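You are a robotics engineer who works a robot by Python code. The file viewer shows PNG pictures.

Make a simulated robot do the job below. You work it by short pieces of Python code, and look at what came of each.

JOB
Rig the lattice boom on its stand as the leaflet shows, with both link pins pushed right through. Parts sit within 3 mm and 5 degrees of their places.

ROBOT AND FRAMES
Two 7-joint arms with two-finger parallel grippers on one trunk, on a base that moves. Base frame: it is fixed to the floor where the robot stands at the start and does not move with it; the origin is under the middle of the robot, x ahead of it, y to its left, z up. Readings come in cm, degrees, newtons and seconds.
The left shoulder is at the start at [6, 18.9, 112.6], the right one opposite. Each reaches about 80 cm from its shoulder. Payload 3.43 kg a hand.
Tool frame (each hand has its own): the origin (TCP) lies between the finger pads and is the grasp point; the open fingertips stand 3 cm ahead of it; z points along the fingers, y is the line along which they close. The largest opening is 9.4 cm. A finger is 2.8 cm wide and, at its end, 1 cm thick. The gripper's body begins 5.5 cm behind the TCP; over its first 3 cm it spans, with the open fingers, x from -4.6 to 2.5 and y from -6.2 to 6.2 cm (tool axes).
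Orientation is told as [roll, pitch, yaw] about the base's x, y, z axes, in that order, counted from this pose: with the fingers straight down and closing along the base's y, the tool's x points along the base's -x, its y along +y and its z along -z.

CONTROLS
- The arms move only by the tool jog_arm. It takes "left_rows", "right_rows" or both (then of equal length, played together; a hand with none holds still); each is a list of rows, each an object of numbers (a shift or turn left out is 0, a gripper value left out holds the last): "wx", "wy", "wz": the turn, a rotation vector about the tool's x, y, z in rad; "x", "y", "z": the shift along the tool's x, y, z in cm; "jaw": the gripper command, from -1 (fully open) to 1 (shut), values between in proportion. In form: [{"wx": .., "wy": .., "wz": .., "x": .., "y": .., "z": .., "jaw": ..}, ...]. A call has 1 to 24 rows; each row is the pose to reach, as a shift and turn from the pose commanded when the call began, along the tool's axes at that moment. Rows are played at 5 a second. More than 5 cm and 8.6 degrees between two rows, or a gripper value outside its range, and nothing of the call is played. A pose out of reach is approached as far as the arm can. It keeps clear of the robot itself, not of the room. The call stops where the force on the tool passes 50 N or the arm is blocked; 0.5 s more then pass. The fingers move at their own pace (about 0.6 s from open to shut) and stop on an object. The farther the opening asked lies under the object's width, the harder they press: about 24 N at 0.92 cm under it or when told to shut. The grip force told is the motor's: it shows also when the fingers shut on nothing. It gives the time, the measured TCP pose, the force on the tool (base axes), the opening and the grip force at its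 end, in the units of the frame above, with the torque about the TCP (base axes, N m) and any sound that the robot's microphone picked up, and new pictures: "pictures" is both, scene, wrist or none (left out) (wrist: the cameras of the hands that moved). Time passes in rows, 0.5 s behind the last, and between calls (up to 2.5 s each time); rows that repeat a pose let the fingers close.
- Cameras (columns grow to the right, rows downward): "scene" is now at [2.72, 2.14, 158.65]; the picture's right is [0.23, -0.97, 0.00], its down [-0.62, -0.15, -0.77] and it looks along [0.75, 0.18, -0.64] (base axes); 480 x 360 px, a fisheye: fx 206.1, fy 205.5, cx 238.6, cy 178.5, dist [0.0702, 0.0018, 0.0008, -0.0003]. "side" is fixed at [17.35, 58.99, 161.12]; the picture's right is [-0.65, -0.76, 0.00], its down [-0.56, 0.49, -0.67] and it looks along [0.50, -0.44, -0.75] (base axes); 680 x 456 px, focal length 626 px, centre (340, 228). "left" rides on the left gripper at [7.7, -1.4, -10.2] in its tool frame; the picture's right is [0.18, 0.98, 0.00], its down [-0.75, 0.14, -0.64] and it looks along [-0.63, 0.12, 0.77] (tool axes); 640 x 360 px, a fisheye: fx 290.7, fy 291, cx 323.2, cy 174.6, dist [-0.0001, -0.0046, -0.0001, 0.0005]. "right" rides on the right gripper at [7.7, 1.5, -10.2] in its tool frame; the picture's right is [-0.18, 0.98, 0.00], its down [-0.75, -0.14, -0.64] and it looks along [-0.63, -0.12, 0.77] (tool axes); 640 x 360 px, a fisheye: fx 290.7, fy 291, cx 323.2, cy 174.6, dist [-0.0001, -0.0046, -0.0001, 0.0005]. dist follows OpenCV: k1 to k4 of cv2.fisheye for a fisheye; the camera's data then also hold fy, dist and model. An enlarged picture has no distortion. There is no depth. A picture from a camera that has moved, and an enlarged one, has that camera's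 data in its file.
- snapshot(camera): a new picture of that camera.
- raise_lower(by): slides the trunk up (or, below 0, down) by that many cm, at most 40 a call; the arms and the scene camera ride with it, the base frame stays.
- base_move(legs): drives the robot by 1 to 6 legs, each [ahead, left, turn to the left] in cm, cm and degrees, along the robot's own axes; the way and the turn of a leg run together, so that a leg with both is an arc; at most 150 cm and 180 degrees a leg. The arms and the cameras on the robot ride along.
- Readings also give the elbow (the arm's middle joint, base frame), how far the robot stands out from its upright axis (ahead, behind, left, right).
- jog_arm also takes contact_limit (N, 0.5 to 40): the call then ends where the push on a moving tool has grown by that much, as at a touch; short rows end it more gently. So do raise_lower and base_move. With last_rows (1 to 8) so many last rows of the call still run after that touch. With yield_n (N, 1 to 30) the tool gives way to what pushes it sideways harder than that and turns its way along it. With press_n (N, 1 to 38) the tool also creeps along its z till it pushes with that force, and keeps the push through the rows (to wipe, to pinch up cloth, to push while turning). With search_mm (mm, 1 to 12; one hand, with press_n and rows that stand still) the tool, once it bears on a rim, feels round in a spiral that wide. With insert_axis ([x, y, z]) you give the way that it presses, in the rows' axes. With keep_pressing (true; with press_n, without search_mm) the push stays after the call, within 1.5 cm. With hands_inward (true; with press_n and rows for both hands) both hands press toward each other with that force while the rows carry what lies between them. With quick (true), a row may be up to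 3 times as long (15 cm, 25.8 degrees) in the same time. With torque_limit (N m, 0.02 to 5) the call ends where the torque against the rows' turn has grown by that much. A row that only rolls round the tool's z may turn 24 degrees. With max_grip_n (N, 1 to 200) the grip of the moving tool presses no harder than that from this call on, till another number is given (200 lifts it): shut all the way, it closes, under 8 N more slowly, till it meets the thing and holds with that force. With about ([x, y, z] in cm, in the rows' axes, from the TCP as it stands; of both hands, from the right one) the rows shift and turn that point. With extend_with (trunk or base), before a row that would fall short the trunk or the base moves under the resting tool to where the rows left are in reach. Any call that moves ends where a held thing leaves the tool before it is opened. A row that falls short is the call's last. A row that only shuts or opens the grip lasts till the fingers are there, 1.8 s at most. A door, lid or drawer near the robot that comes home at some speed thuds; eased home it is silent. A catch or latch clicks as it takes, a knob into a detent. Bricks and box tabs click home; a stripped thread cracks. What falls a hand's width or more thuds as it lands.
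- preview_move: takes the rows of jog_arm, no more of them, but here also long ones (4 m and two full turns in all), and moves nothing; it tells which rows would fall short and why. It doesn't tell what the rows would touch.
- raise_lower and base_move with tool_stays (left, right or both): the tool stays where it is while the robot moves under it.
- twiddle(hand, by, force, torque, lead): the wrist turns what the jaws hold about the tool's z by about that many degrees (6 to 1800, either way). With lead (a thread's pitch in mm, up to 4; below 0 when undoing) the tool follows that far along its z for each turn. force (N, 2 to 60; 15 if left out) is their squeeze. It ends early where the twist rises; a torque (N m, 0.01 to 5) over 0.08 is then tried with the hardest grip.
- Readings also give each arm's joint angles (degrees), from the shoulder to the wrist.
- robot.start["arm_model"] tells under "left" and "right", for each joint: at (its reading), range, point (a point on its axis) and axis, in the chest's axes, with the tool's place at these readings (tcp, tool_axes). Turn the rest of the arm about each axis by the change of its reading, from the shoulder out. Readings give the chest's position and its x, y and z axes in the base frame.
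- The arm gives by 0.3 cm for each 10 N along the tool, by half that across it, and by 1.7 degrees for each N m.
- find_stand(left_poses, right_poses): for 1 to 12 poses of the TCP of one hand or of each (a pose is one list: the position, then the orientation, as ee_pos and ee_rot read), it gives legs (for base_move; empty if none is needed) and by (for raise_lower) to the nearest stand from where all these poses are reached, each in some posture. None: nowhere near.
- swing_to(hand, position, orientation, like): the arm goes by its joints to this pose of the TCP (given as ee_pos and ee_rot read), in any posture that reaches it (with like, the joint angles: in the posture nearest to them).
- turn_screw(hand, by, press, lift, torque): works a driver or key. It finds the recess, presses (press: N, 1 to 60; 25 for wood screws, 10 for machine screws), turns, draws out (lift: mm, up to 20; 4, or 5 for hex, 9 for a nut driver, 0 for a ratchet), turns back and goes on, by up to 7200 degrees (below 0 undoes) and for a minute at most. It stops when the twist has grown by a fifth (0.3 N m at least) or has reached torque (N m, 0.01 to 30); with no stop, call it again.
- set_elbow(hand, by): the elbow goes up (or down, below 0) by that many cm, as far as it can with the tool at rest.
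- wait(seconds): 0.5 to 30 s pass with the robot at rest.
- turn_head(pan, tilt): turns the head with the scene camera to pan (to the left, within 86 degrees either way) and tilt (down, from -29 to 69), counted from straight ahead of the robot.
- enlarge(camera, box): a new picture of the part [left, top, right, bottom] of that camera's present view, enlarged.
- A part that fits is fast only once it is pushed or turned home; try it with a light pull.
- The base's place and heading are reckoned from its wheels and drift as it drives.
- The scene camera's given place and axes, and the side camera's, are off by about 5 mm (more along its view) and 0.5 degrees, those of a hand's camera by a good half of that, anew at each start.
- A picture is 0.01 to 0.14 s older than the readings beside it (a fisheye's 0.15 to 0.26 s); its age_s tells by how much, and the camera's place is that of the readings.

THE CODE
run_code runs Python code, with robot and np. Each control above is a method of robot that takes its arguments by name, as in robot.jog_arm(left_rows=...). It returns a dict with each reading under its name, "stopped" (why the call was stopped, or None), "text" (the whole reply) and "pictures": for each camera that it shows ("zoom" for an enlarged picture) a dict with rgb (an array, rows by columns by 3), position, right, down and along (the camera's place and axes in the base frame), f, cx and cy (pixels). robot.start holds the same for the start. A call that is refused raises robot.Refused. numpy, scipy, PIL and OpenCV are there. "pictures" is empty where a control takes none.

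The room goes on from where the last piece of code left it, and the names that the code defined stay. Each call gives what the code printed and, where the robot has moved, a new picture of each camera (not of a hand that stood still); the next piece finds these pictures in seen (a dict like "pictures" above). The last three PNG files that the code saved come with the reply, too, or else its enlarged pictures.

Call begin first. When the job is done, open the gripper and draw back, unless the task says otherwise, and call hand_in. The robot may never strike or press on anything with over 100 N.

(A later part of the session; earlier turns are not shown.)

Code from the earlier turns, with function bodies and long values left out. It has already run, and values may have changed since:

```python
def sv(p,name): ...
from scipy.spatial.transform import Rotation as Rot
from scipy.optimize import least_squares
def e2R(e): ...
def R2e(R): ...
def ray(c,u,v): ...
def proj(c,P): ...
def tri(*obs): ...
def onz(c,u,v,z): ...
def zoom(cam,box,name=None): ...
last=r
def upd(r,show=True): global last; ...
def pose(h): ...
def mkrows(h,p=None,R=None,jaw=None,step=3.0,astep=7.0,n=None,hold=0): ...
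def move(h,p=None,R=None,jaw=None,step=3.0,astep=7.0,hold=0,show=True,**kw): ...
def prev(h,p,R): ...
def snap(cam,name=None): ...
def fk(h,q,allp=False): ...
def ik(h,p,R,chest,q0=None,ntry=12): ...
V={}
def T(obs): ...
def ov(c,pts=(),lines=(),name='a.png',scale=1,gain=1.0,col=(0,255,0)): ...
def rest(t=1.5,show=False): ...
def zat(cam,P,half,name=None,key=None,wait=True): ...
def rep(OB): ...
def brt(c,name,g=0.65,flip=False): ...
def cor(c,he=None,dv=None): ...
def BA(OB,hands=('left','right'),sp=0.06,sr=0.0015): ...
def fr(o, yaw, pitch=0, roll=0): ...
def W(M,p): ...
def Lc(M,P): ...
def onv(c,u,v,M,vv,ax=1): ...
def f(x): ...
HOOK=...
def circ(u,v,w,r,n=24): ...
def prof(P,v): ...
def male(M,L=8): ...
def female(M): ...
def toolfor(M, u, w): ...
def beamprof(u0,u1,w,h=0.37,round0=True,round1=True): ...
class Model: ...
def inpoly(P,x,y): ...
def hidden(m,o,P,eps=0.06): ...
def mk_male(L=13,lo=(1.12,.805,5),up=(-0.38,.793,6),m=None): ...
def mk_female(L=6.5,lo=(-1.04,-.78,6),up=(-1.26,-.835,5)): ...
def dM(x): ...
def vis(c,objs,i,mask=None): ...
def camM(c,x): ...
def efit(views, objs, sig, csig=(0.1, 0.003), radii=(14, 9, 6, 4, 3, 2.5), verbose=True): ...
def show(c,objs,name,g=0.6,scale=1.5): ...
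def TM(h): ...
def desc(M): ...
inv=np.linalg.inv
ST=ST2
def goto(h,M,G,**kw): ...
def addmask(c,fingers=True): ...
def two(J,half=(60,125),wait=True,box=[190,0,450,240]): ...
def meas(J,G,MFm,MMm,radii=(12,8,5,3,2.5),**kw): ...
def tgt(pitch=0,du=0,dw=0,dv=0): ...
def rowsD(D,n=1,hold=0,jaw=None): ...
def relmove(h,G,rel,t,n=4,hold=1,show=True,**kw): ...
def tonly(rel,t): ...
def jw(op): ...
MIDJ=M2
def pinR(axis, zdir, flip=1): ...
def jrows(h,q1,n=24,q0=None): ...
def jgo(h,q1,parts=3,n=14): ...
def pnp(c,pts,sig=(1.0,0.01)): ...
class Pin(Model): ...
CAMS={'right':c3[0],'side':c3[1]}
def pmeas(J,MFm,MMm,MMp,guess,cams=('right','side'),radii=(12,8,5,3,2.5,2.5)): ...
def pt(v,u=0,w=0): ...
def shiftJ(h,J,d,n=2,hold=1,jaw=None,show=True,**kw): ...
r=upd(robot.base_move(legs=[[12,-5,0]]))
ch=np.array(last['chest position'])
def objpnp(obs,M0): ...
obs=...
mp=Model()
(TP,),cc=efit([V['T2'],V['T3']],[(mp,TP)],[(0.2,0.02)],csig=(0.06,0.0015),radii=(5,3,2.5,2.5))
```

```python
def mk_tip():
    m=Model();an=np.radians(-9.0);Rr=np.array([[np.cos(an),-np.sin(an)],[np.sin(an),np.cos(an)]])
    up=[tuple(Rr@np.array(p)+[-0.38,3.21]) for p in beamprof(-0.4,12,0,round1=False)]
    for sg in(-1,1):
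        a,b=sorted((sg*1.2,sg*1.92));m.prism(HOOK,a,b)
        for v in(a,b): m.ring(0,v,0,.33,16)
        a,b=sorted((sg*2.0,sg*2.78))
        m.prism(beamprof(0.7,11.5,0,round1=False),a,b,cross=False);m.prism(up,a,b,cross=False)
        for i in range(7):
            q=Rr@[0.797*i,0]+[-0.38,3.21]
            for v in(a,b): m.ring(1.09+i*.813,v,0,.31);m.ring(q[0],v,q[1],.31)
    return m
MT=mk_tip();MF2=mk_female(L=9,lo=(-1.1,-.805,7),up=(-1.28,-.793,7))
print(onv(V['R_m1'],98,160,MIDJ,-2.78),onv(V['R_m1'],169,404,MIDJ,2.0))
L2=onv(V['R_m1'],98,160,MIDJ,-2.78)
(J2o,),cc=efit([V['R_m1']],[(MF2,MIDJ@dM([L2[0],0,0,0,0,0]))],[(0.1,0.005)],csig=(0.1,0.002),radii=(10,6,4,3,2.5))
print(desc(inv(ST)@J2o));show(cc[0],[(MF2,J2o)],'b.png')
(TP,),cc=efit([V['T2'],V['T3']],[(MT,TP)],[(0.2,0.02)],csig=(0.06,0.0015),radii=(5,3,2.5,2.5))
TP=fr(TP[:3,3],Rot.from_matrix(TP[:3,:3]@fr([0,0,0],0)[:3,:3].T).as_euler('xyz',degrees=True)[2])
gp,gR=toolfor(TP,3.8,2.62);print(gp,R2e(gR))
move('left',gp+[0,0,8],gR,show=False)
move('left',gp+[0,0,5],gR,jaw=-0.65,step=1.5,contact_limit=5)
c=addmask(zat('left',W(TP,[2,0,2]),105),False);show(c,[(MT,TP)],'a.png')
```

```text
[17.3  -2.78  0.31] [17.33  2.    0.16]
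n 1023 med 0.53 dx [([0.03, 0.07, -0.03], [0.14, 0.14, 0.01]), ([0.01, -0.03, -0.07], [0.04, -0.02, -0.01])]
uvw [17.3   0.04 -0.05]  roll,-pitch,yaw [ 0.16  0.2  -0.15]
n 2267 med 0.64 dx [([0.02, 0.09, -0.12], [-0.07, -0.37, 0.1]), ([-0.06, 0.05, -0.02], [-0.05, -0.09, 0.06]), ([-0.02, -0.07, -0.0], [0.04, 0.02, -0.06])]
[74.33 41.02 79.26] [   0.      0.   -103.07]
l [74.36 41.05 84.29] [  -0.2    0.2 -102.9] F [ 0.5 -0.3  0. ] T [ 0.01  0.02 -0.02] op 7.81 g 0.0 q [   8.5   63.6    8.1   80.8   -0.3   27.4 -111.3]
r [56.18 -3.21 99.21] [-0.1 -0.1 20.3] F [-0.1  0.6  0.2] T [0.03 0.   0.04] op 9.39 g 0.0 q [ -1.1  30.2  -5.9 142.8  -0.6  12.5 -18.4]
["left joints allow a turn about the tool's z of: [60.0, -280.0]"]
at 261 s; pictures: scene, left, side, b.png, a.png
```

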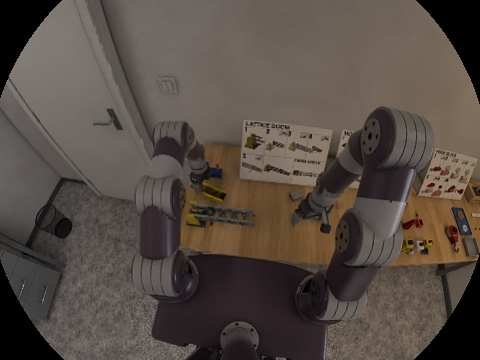

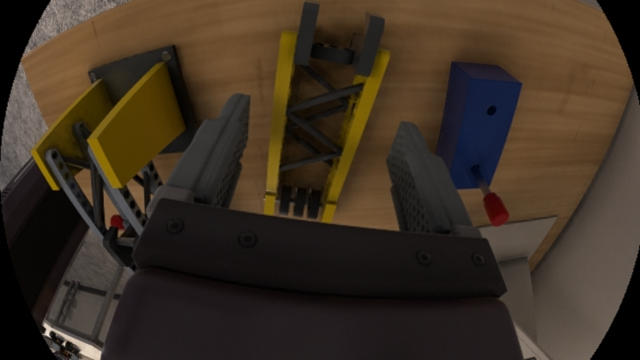

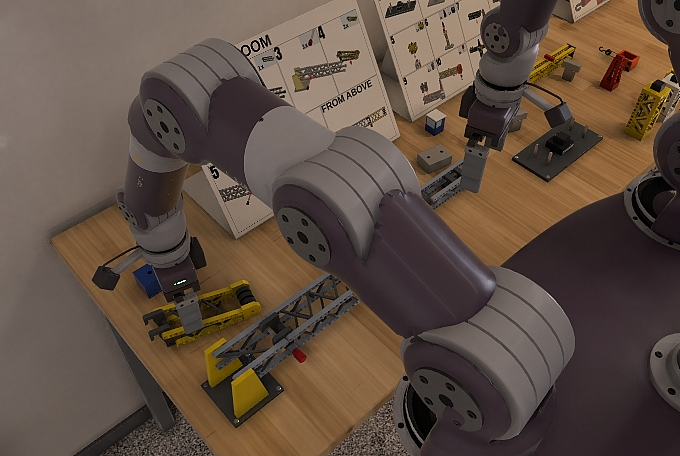

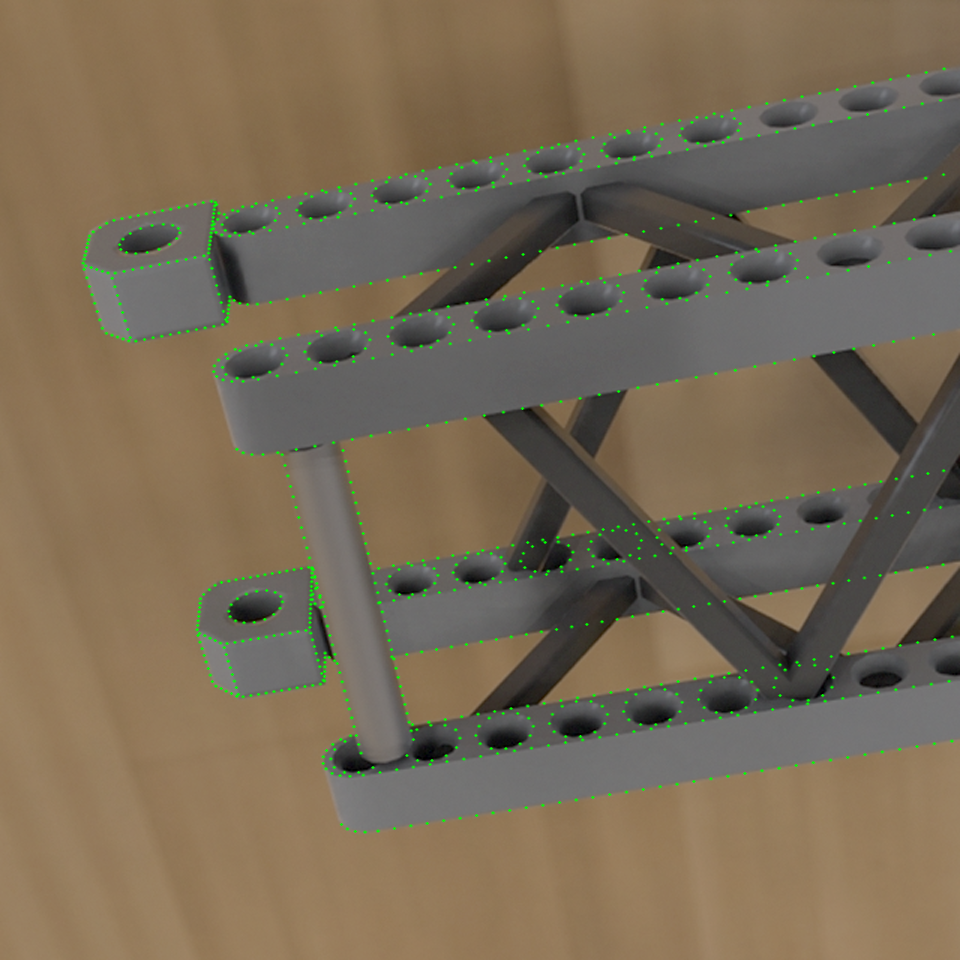

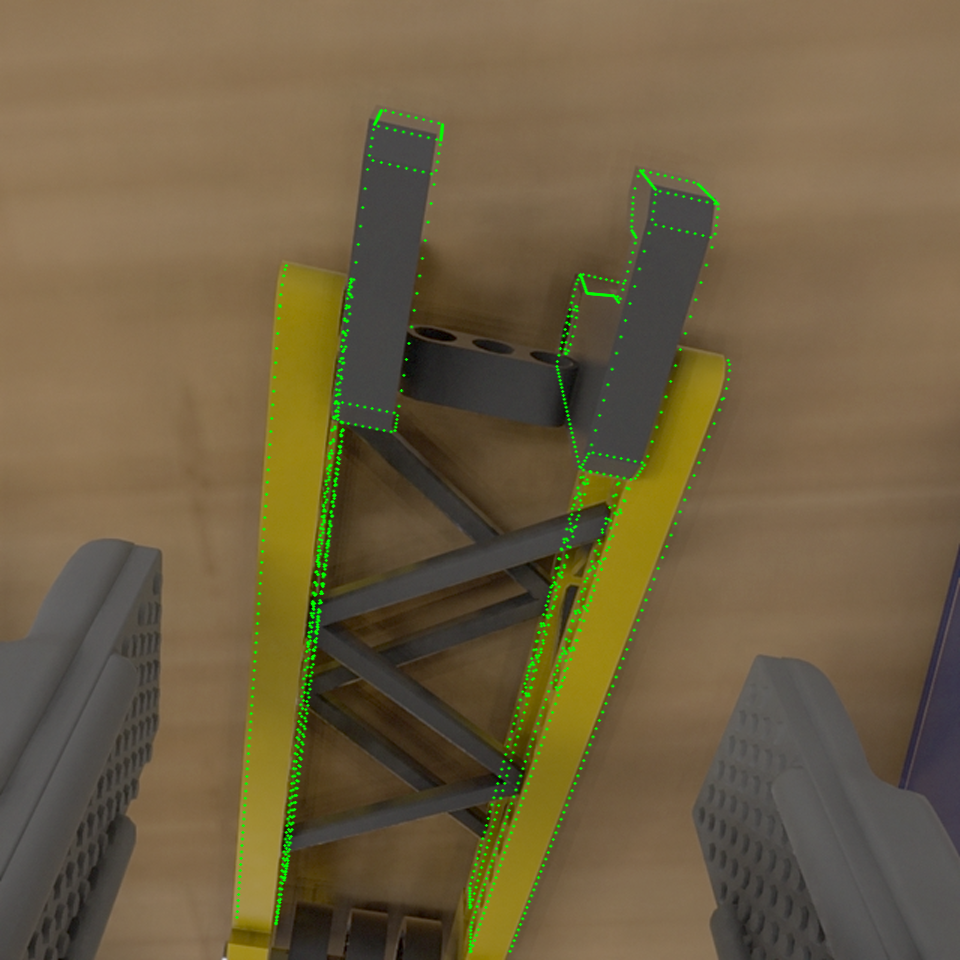

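```python
gp[2]=79.35
move('left',gp,gR,step=0.7,contact_limit=5);rest()
upd(robot.jog_arm(left_rows=[{'jaw':j} for j in(-0.5,-0.38,-0.3,-0.22,-0.15,0,0.2,0.2,0.2)]))
rest(1,True);GT=inv(TM('left'))@TP
p,R=pose('left')
move('left',p+[0,0,2],R,step=0.7,show=False);move('left',p+[0,0,12],R,step=2);rest(1.5,True)
c=zoom('left',[200,0,450,250]);c['hand']='left';addmask(c,False)
(M1,),cc=efit([c],[(MT,TM('left')@GT)],[(0.3,0.03)],csig=(0.001,0.0001),radii=(18,12,8,5,3,2.5))
show(cc[0],[(MT,M1)],'a.png');GT=inv(TM('left'))@M1;print(GT)
```

```text
l [74.26 40.95 79.34] [   0.    -0.1 -103.3] F [ 0.5 -0.5 -0.5] T [ 0.    0.02 -0.01] op 7.81 g 0.1 q [   8.7   71.4    8.8   74.8    0.3   25.  -112.4]
r [56.18 -3.21 99.21] [-0.1 -0.1 20.3] F [0.3 0.  0.2] T [ 0.   -0.02  0.  ] op 9.39 g 0.1 q [ -1.1  30.2  -5.9 142.8  -0.6  12.5 -18.4]
["left joints allow a turn about the tool's z of: [60.0, -280.0]"]
l [74.27 40.95 79.36] [   0.    -0.2 -103.3] F [ 0.2  0.2 -0.7] T [-0.01  0.01 -0.01] op 5.96 g 23.5 q [   8.7   71.2    8.9   75.     0.5   24.8 -112.6]
r [56.18 -3.21 99.21] [-0.1 -0.1 20.3] F [ 0.8  0.6 -0.4] T [-0.03  0.01 -0.03] op 9.39 g 0.0 q [ -1.1  30.2  -5.9 142.8  -0.6  12.6 -18.4]
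["left joints allow a turn about the tool's z of: [60.0, -280.0]"]
l [74.27 40.95 79.36] [   0.1   -0.2 -103.3] F [-0.1 -0.2  0.1] T [ 0.    0.   -0.03] op 5.96 g 24.0 q [   8.7   71.2    8.9   75.     0.5   24.7 -112.6]
r [56.18 -3.21 99.21] [-0.1 -0.1 20.3] F [0.5 0.5 0.2] T [ 0.02  0.02 -0.01] op 9.39 g 0.0 q [ -1.1  30.2  -5.9 142.8  -0.6  12.5 -18.4]
l [74.36 41.13 91.2 ] [   0.1   -0.1 -103.3] F [-0.3 -0.3 -0.7] T [0.03 0.   0.  ] op 5.96 g 23.7 q [   8.8   53.5    7.8   85.8    0.3   32.7 -112.5]
r [56.17 -3.21 99.21] [-0.1 -0.1 20.3] F [0.8 0.1 0.1] T [0.01 0.   0.02] op 9.39 g 0.0 q [ -1.1  30.2  -5.9 142.8  -0.6  12.6 -18.4]
["left joints allow a turn about the tool's z of: [60.0, -280.0]"]
l [74.35 41.12 91.17] [   0.1   -0.1 -103.3] F [-0.1 -0.7 -1.1] T [-0.04 -0.04  0.02] op 5.96 g 23.8 q [   8.8   53.4    7.9   85.9    0.3   32.6 -112.5]
r [56.18 -3.21 99.21] [-0.1 -0.1 20.3] F [-0.5 -0.3  0.6] T [0.01 0.02 0.03] op 9.39 g 0.1 q [ -1.1  30.2  -5.9 142.8  -0.6  12.6 -18.4]
n 1025 med 0.53 dx [([-0.05, 0.07, -0.06], [0.01, -0.6, -0.47]), ([-0.0, 0.0, -0.0], [0.0, -0.0, -0.0])]
[[-1.   -0.    0.01  3.95]
 [-0.    1.    0.    0.09]
 [-0.01  0.   -1.    2.76]
 [ 0.    0.    0.    1.  ]]
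at 273 s; pictures: scene, left, side, a.png
```

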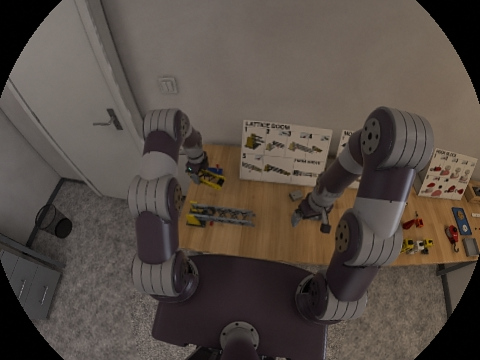

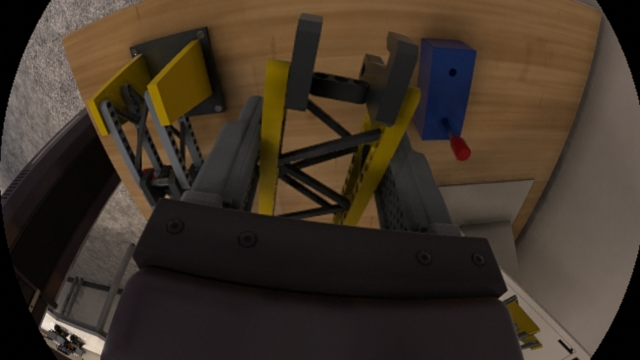

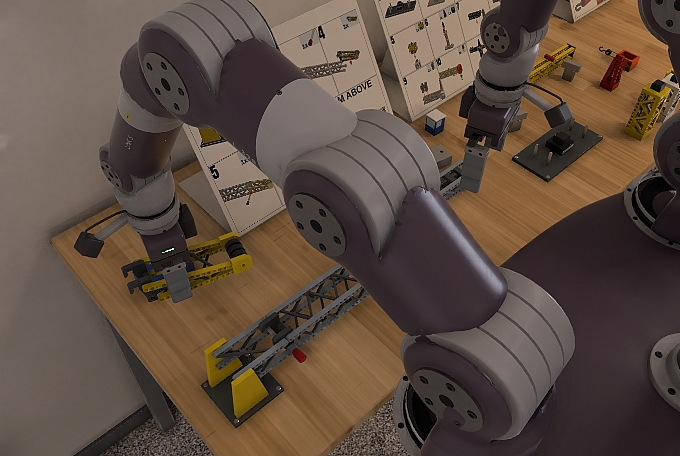

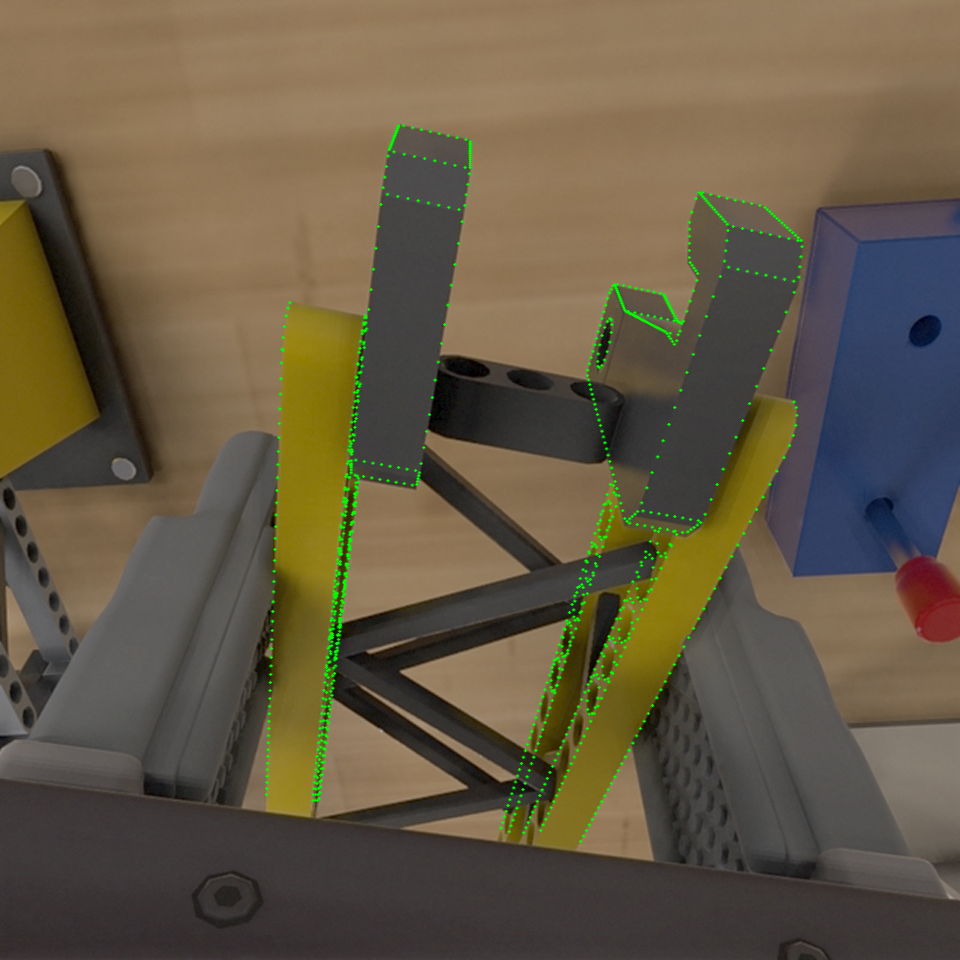

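```python
move('right',[50,8,97],[0,-10,12],show=False)
prev('right',[48,12.5,90],[0,-19,12])
move('right',[48,12.5,90],[0,-19,12],step=2,contact_limit=5)
a=addmask(zat('right',W(J2o,[0,0,2]),60));show(a,[(MF2,J2o)],'a.png')
```

```text
right hand would fall short: row 1, 2, 3, 4, 5, 6, 7, 8 (row 1: the arm would meet the robot's body; short by 1.3 cm and 1.0 degrees; the last pose is in reach with the trunk moved by -15.0 cm; with extend_with the robot looks for a place from which the rows are in reach)
l [74.37 41.14 91.15] [   0.    -0.1 -103.3] F [-0.7  0.3  0.1] T [ 0.   -0.01 -0.02] op 5.96 g 23.7 q [   8.8   61.9  -11.5   96.9    0.3   32.5 -112.5]
r [51.11  6.2  97.29] [ 0.  -8.4 13.5] F [-1.1 -0.8 -0.7] T [ 0.01 -0.02 -0.01] op 9.39 g 0.0 q [-25.9  -5.9  47.6 124.7 -19.8   5.7  32.2]
["right hand out of reach, approached as far as the arm can: row 1 (row 1: the arm would meet the robot's body; short by 1.6 cm and 2.0 degrees)", "right joints allow a turn about the tool's z of: [0.0, -340.0]"]
at 276 s; pictures: scene, right, side, a.png
```

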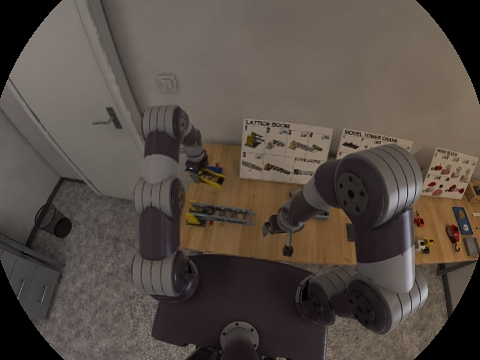

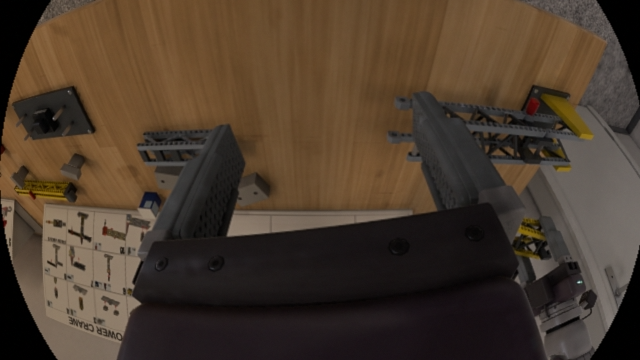

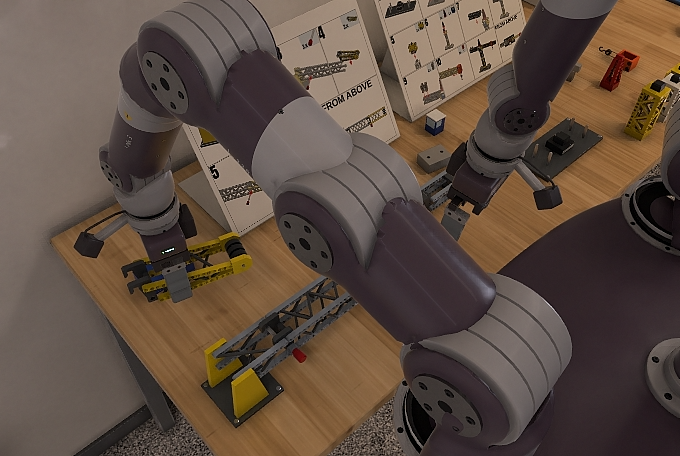

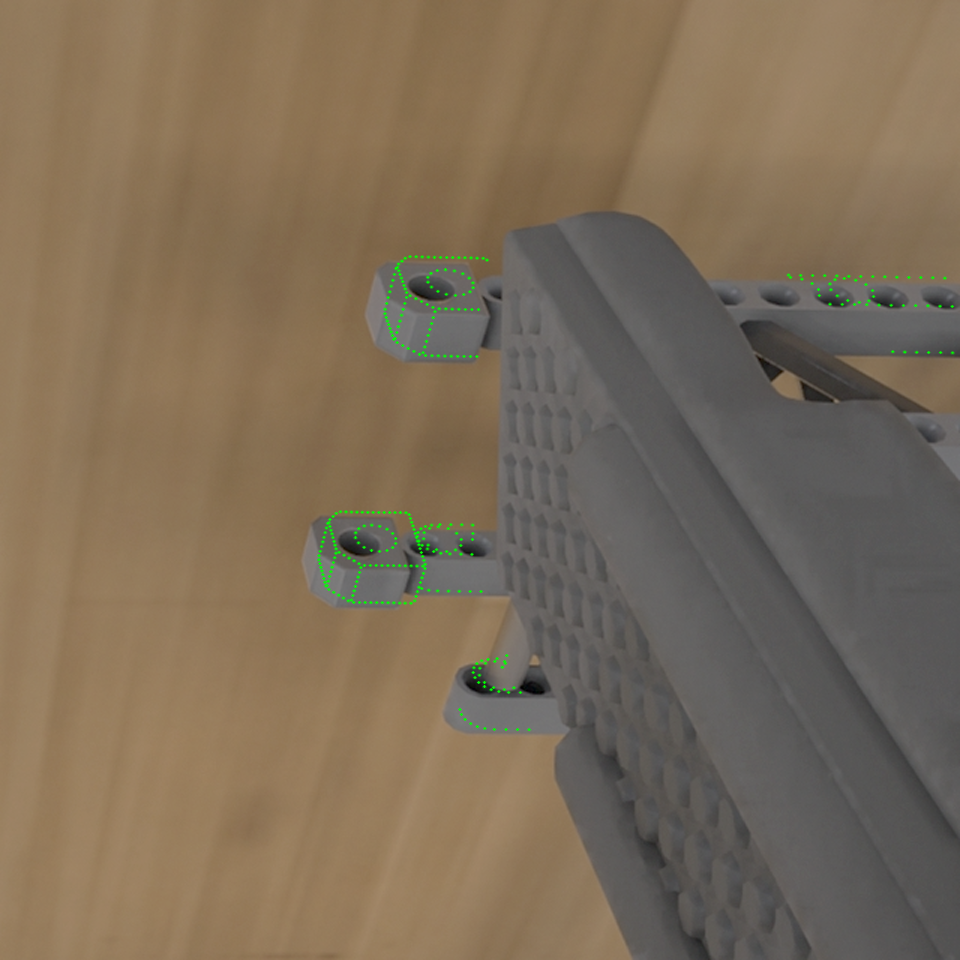

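```python
p,R=pose('left');move('left',p+[0,0,3.5],R,show=False)
r=upd(robot.base_move(legs=[[-9,0,0]]),False);ch=np.array(last['chest position']);print(r['robot x, y, heading'],ch)
prev('right',[48,12.5,90],[0,-19,12])
move('right',[48,12.5,90],[0,-19,12],step=2,contact_limit=5)
a=addmask(zat('right',W(J2o,[0,0,2]),60));show(a,[(MF2,J2o)],'a.png')
```

```text
[13.88, 15.04, 0.2] [ 13.88  15.12 117.73]
every row is in reach
l [65.21 41.   94.58] [   0.1   -0.1 -103.3] F [-0.9 -0.3  0.1] T [ 0.03 -0.01  0.  ] op 5.95 g 23.7 q [   8.8   58.2  -12.    98.3    0.3   35.3 -112.4]
r [47.96 12.31 90.08] [ -0.1 -19.2  12.2] F [ 0.2 -0.2 -0.3] T [ 0.02  0.01 -0.03] op 9.39 g 0.0 q [-34.5 -15.6  96.   75.9 -52.5   9.3  73.4]
["right joints allow a turn about the tool's z of: [100.0, -350.0]"]
at 285 s; pictures: scene, right, left, side, a.png
```

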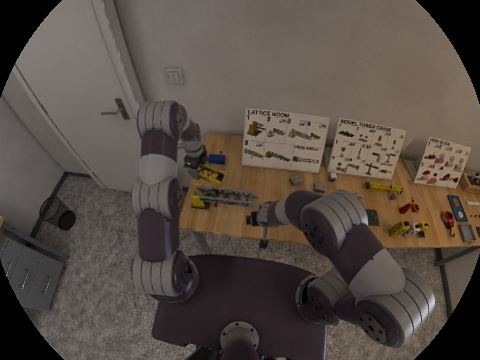

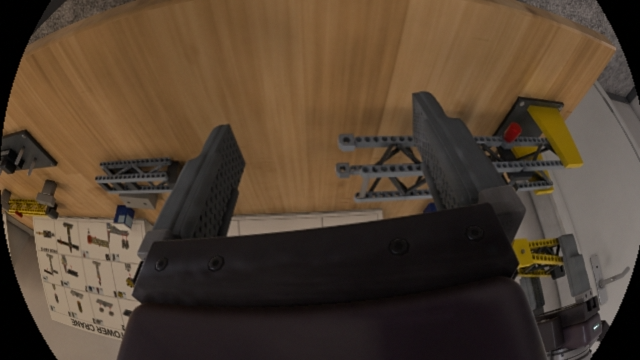

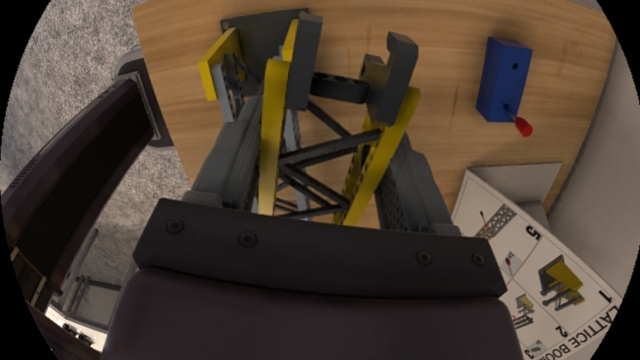

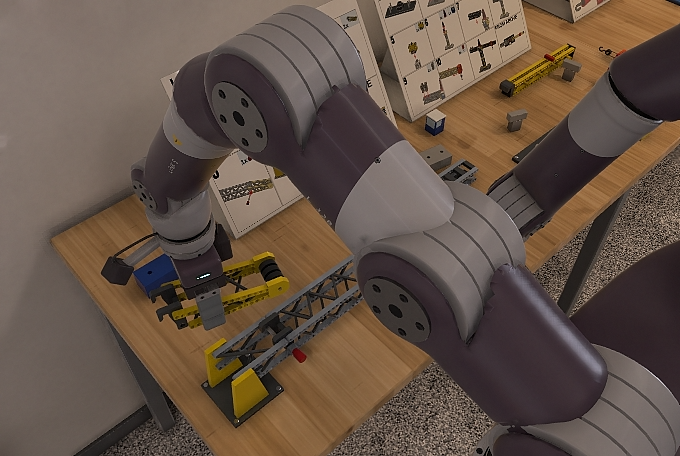

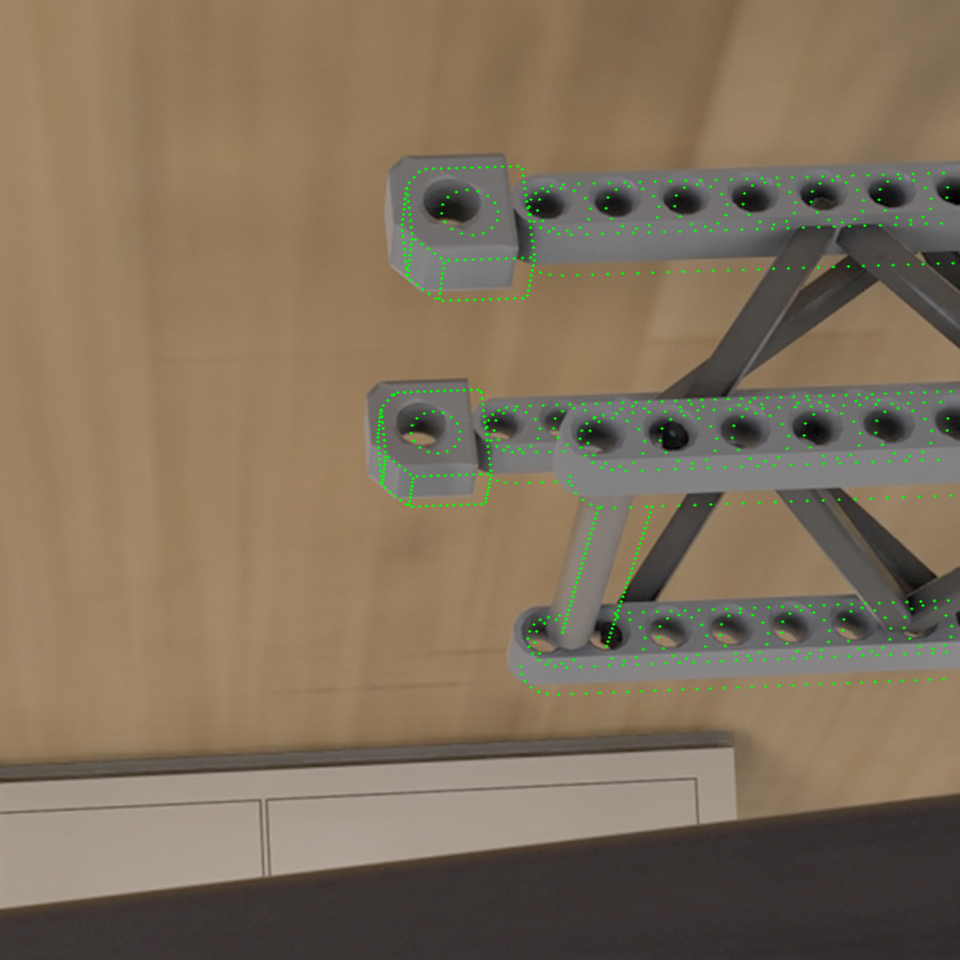

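```python
(JB,),cc=efit([a],[(MF2,J2o@dM([0.2,-0.1,-0.08,0,0,0]))],[(0.15,0.004)],csig=(0.001,0.0001),radii=(10,6,4,3,2.5))
print(desc(inv(J2o)@JB))
goto('left',JB@dM([2,3,10,0,0,0]),GT,show=False)
goto('left',JB@dM([1.5,0,3,0,0,0]),GT,step=1.5,contact_limit=5)
def meas2(J,guess,radii=(12,8,5,3,2.5,2.5)):
    a=addmask(zat('right',W(J,[0,0,2.2]),60));b=zoom('left',[200,0,460,240]);b['hand']='left';addmask(b,False)
    (J2,M2),cc=efit([a,b],[(MF2,J),(MT,J@guess)],[(0.02,0.002),(0.2,0.01)],csig=(0.12,0.003),radii=radii)
    objs=[(MF2,J2),(MT,M2)];show(cc[0],objs,'a.png');show(cc[1],objs,'b.png')
    rel=inv(J2)@M2;print('REL',desc(rel),'F',last['left_contact_force'],last['left_wrist_torque']);return rel
rest();rel=meas2(JB,inv(JB)@TM('left')@GT,radii=(18,12,8,5,3,2.5))
```

```text
n 841 med 0.47 dx [([-0.0, -0.0, -0.01], [0.02, 0.09, 0.13]), ([-0.0, 0.0, -0.0], [0.0, -0.0, -0.0])]
uvw [ 0.2 -0.1 -0.1]  roll,-pitch,yaw [0.02 0.09 0.13]
l [60.58 10.28 86.83] [  0.6   0.7 -88.7] F [ 0.2  0.5 -0.9] T [ 0.01 -0.02  0.  ] op 5.95 g 24.1 q [-30.7  67.4  -5.4  87.5  -1.9  30.3 -56.5]
r [47.76 12.29 90.15] [  0.  -19.2  12.2] F [ 0.   0.3 -0.4] T [-0.01  0.   -0.03] op 9.39 g 0.0 q [-34.5 -15.6  96.   76.  -52.5   9.2  73.4]
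["left joints allow a turn about the tool's z of: [110.0, -230.0]"]
n 2614 med 0.52 dx [([-0.0, 0.01, 0.0], [-0.07, -0.02, 0.0]), ([0.22, -0.11, -0.03], [0.04, 0.12, -0.01]), ([0.01, -0.04, -0.02], [0.05, -0.06, -0.05]), ([-0.14, 0.03, 0.05], [0.04, 0.09, 0.05])]
REL uvw [1.42 0.06 3.  ]  roll,-pitch,yaw [ 0.36  0.02 -0.08] F [-0.7, 0.2, -0.8] [0.05, 0.02, 0.0]
at 295 s; pictures: scene, left, side, a.png, b.png
```

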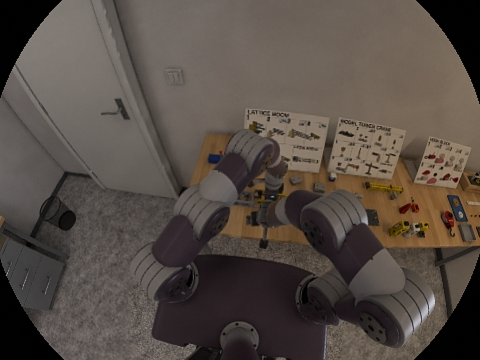

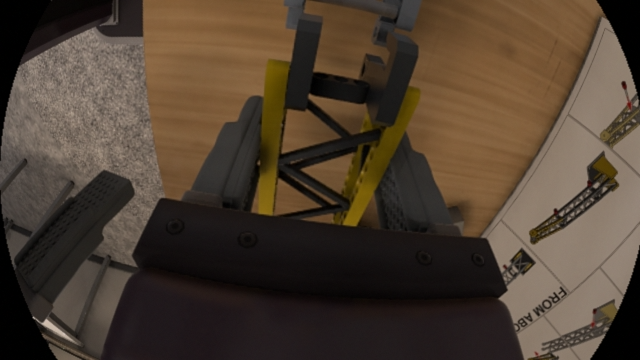

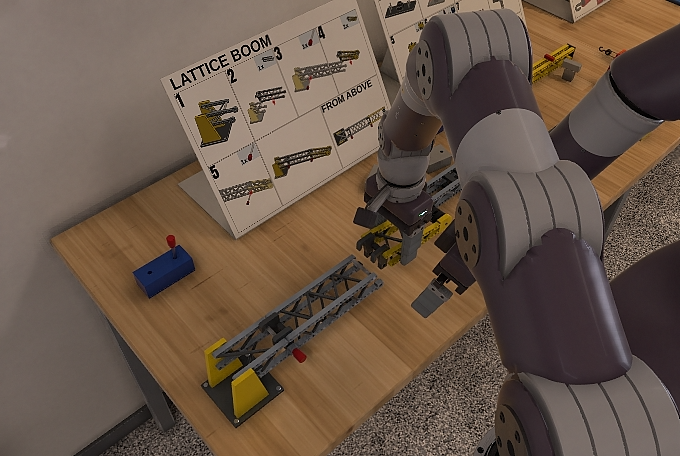

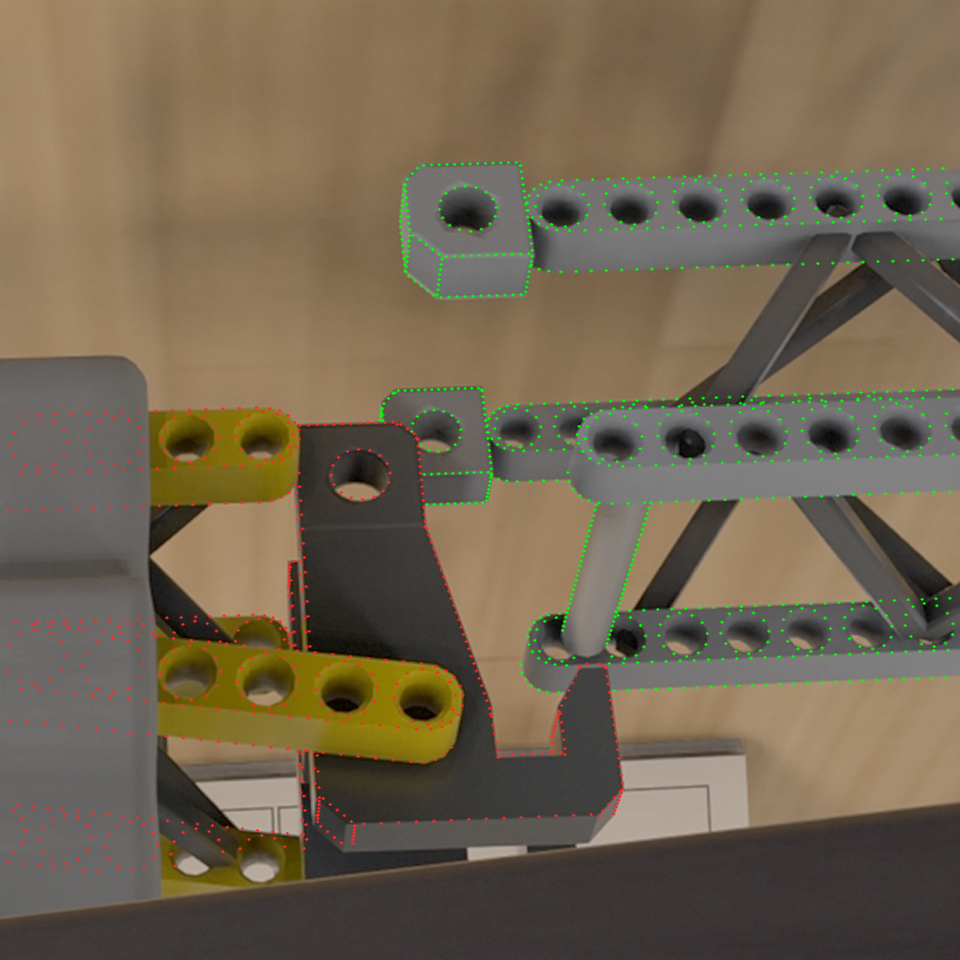

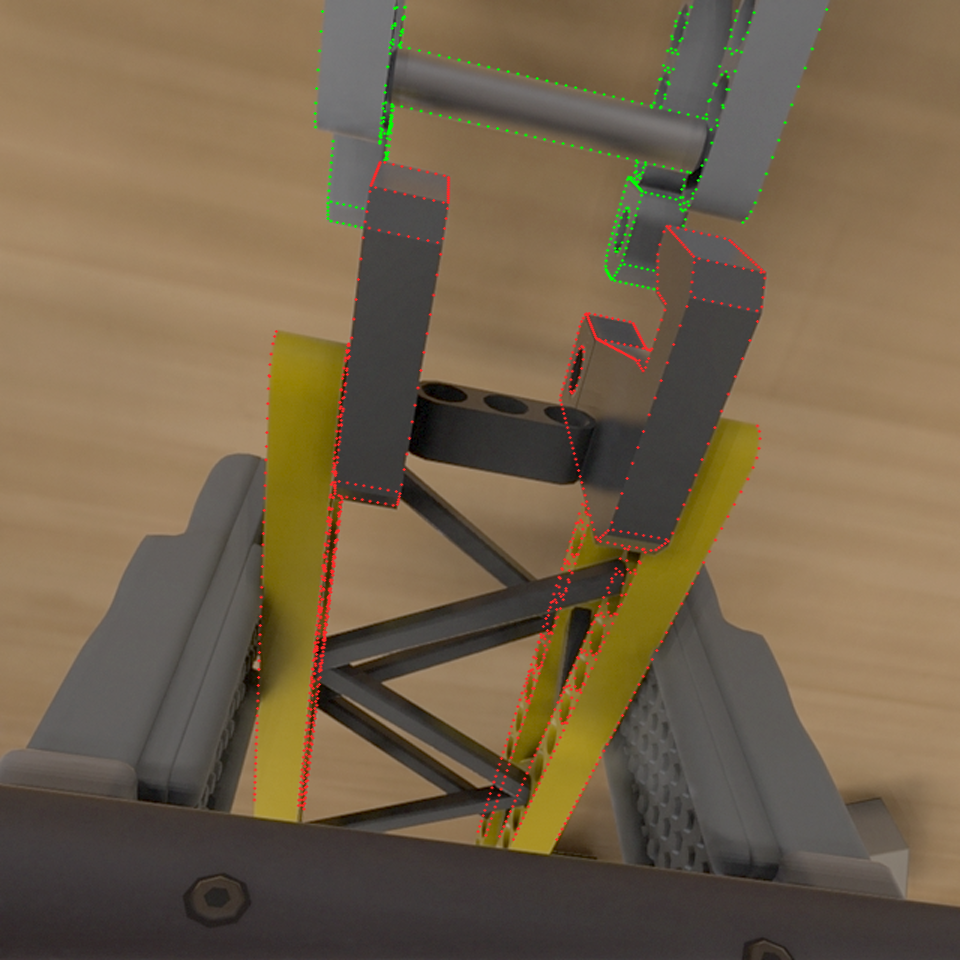

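```python
t=tgt(3,0.45,1.6);relmove('left',GT,rel,t,contact_limit=4,show=False);rel=meas2(JB,t)
t=tonly(rel,tgt(3,0.1,1.35));relmove('left',GT,rel,t,n=3,contact_limit=4);rel=meas2(JB,t)
```

```text
n 2522 med 0.56 dx [([-0.0, 0.0, 0.0], [-0.05, -0.05, -0.01]), ([-0.1, 0.05, -0.08], [-0.35, 0.39, -0.02]), ([-0.04, -0.04, 0.01], [0.07, 0.04, -0.03]), ([-0.15, 0.01, 0.03], [0.02, 0.02, 0.12])]
REL uvw [0.53 0.04 1.6 ]  roll,-pitch,yaw [-0.3  -2.56 -0.02] F [-0.4, 0.3, -0.9] [0.06, -0.02, 0.01]
l [60.48 11.39 85.44] [ -0.1  -2.3 -88.6] F [-0.1  0.2 -1.9] T [-0.02 -0.01 -0.01] op 5.95 g 24.0 q [-28.2  67.7  -4.1  88.7   4.4  26.6 -64.5]
r [47.76 12.29 90.15] [  0.  -19.2  12.2] F [-0.1 -1.5  0.4] T [0.01 0.01 0.02] op 9.39 g 0.1 q [-34.5 -15.6  96.   76.  -52.5   9.2  73.4]
["left joints allow a turn about the tool's z of: [100.0, -230.0]"]
n 2498 med 0.58 dx [([-0.0, 0.0, 0.0], [-0.04, -0.05, -0.02]), ([0.11, -0.04, 0.02], [-0.06, -0.1, 0.01]), ([-0.03, -0.04, 0.02], [0.06, 0.03, -0.04]), ([-0.12, 0.05, 0.06], [0.07, 0.03, 0.08])]
REL uvw [ 0.38 -0.04  1.46]  roll,-pitch,yaw [-0.32 -2.6   0.01] F [0.7, 0.2, -1.0] [0.0, 0.0, -0.01]
at 300 s; pictures: scene, left, side, a.png, b.png
```

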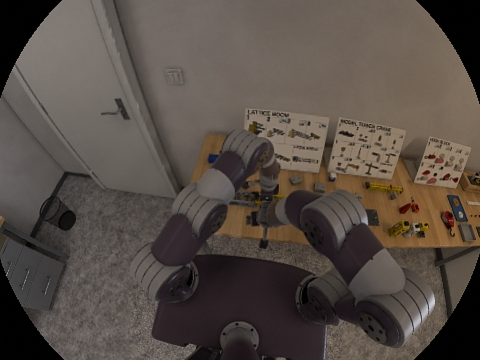

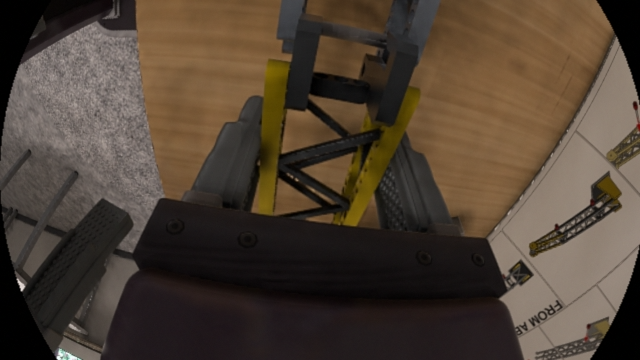

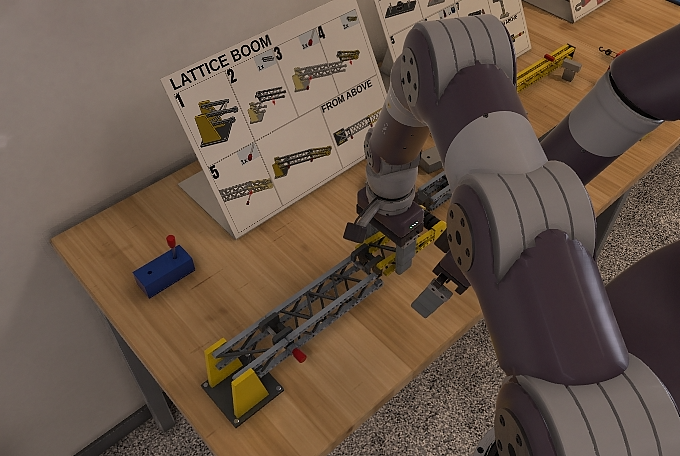

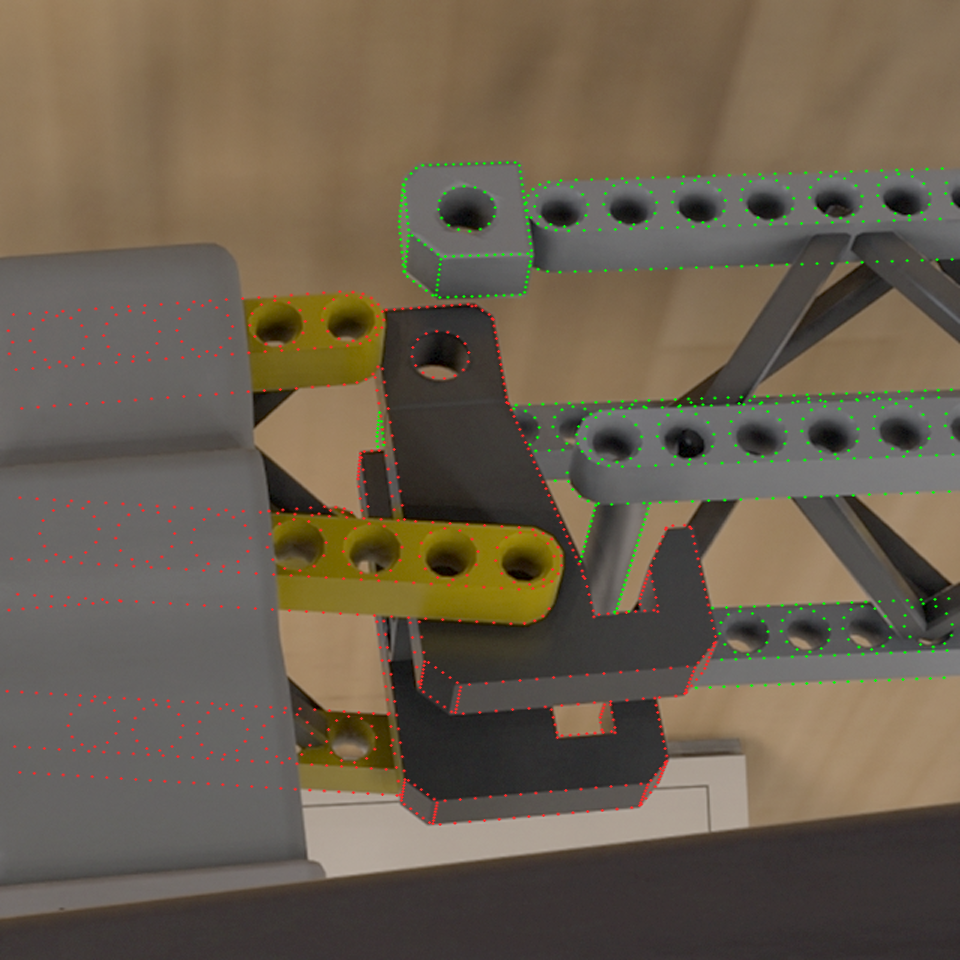

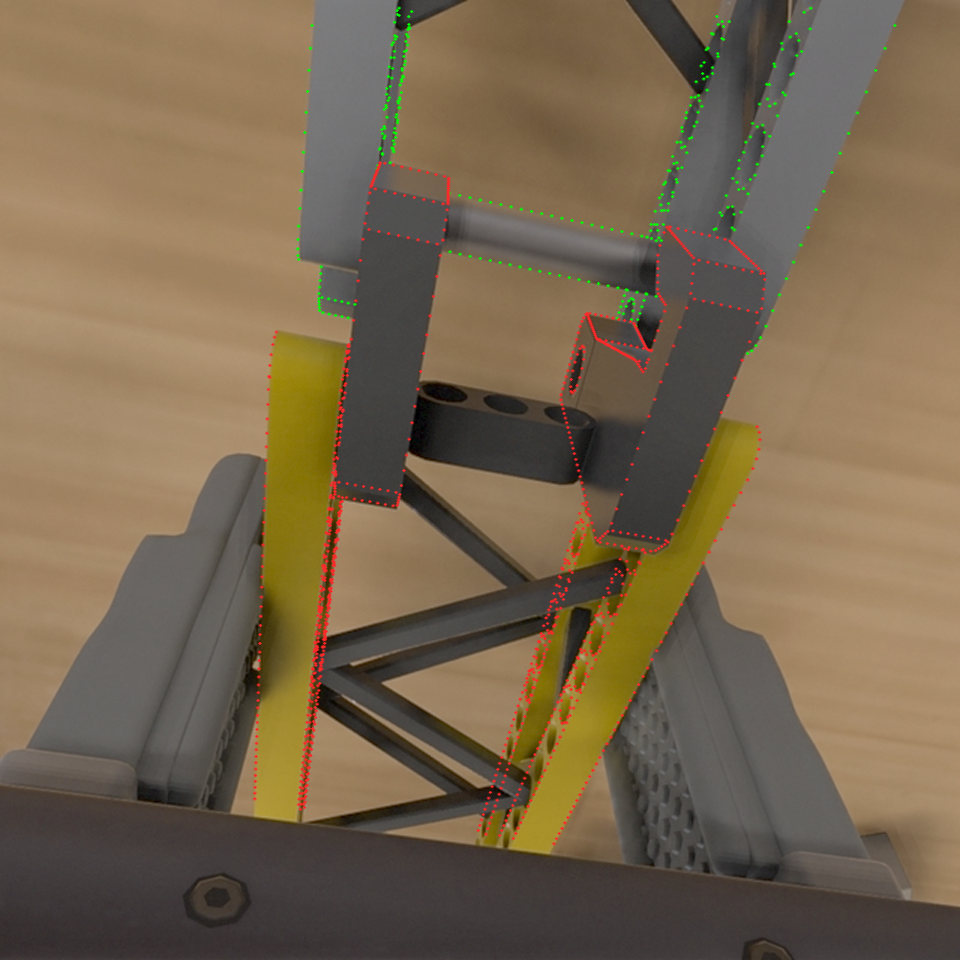

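```python
t=tonly(rel,tgt(2.6,-0.04,1.2));relmove('left',GT,rel,t,n=3,contact_limit=4);rel=meas2(JB,t)
```

```text
l [60.45 11.68 85.23] [ -0.1  -2.2 -88.7] F [ 0.2 -0.1 -1.7] T [ 0.01 -0.01  0.01] op 5.95 g 23.7 q [-27.9  67.7  -3.9  89.    4.5  26.2 -64.9]
r [47.75 12.29 90.15] [  0.  -19.2  12.2] F [ 0.2  0.  -0.4] T [-0.06 -0.01  0.04] op 9.39 g 0.0 q [-34.5 -15.6  96.   76.  -52.5   9.2  73.4]
["left joints allow a turn about the tool's z of: [100.0, -230.0]"]
n 2442 med 0.6 dx [([-0.0, 0.01, 0.0], [-0.07, -0.04, -0.01]), ([-0.01, -0.06, -0.0], [-0.08, -0.08, -0.05]), ([-0.03, -0.03, 0.01], [0.08, 0.03, -0.06]), ([-0.16, -0.1, 0.05], [0.1, 0.05, 0.16])]
REL uvw [ 0.09 -0.07  1.27]  roll,-pitch,yaw [-0.32 -2.64 -0.03] F [-0.1, -0.2, -1.4] [0.02, -0.01, 0.0]
at 303 s; pictures: scene, side, a.png, b.png
```

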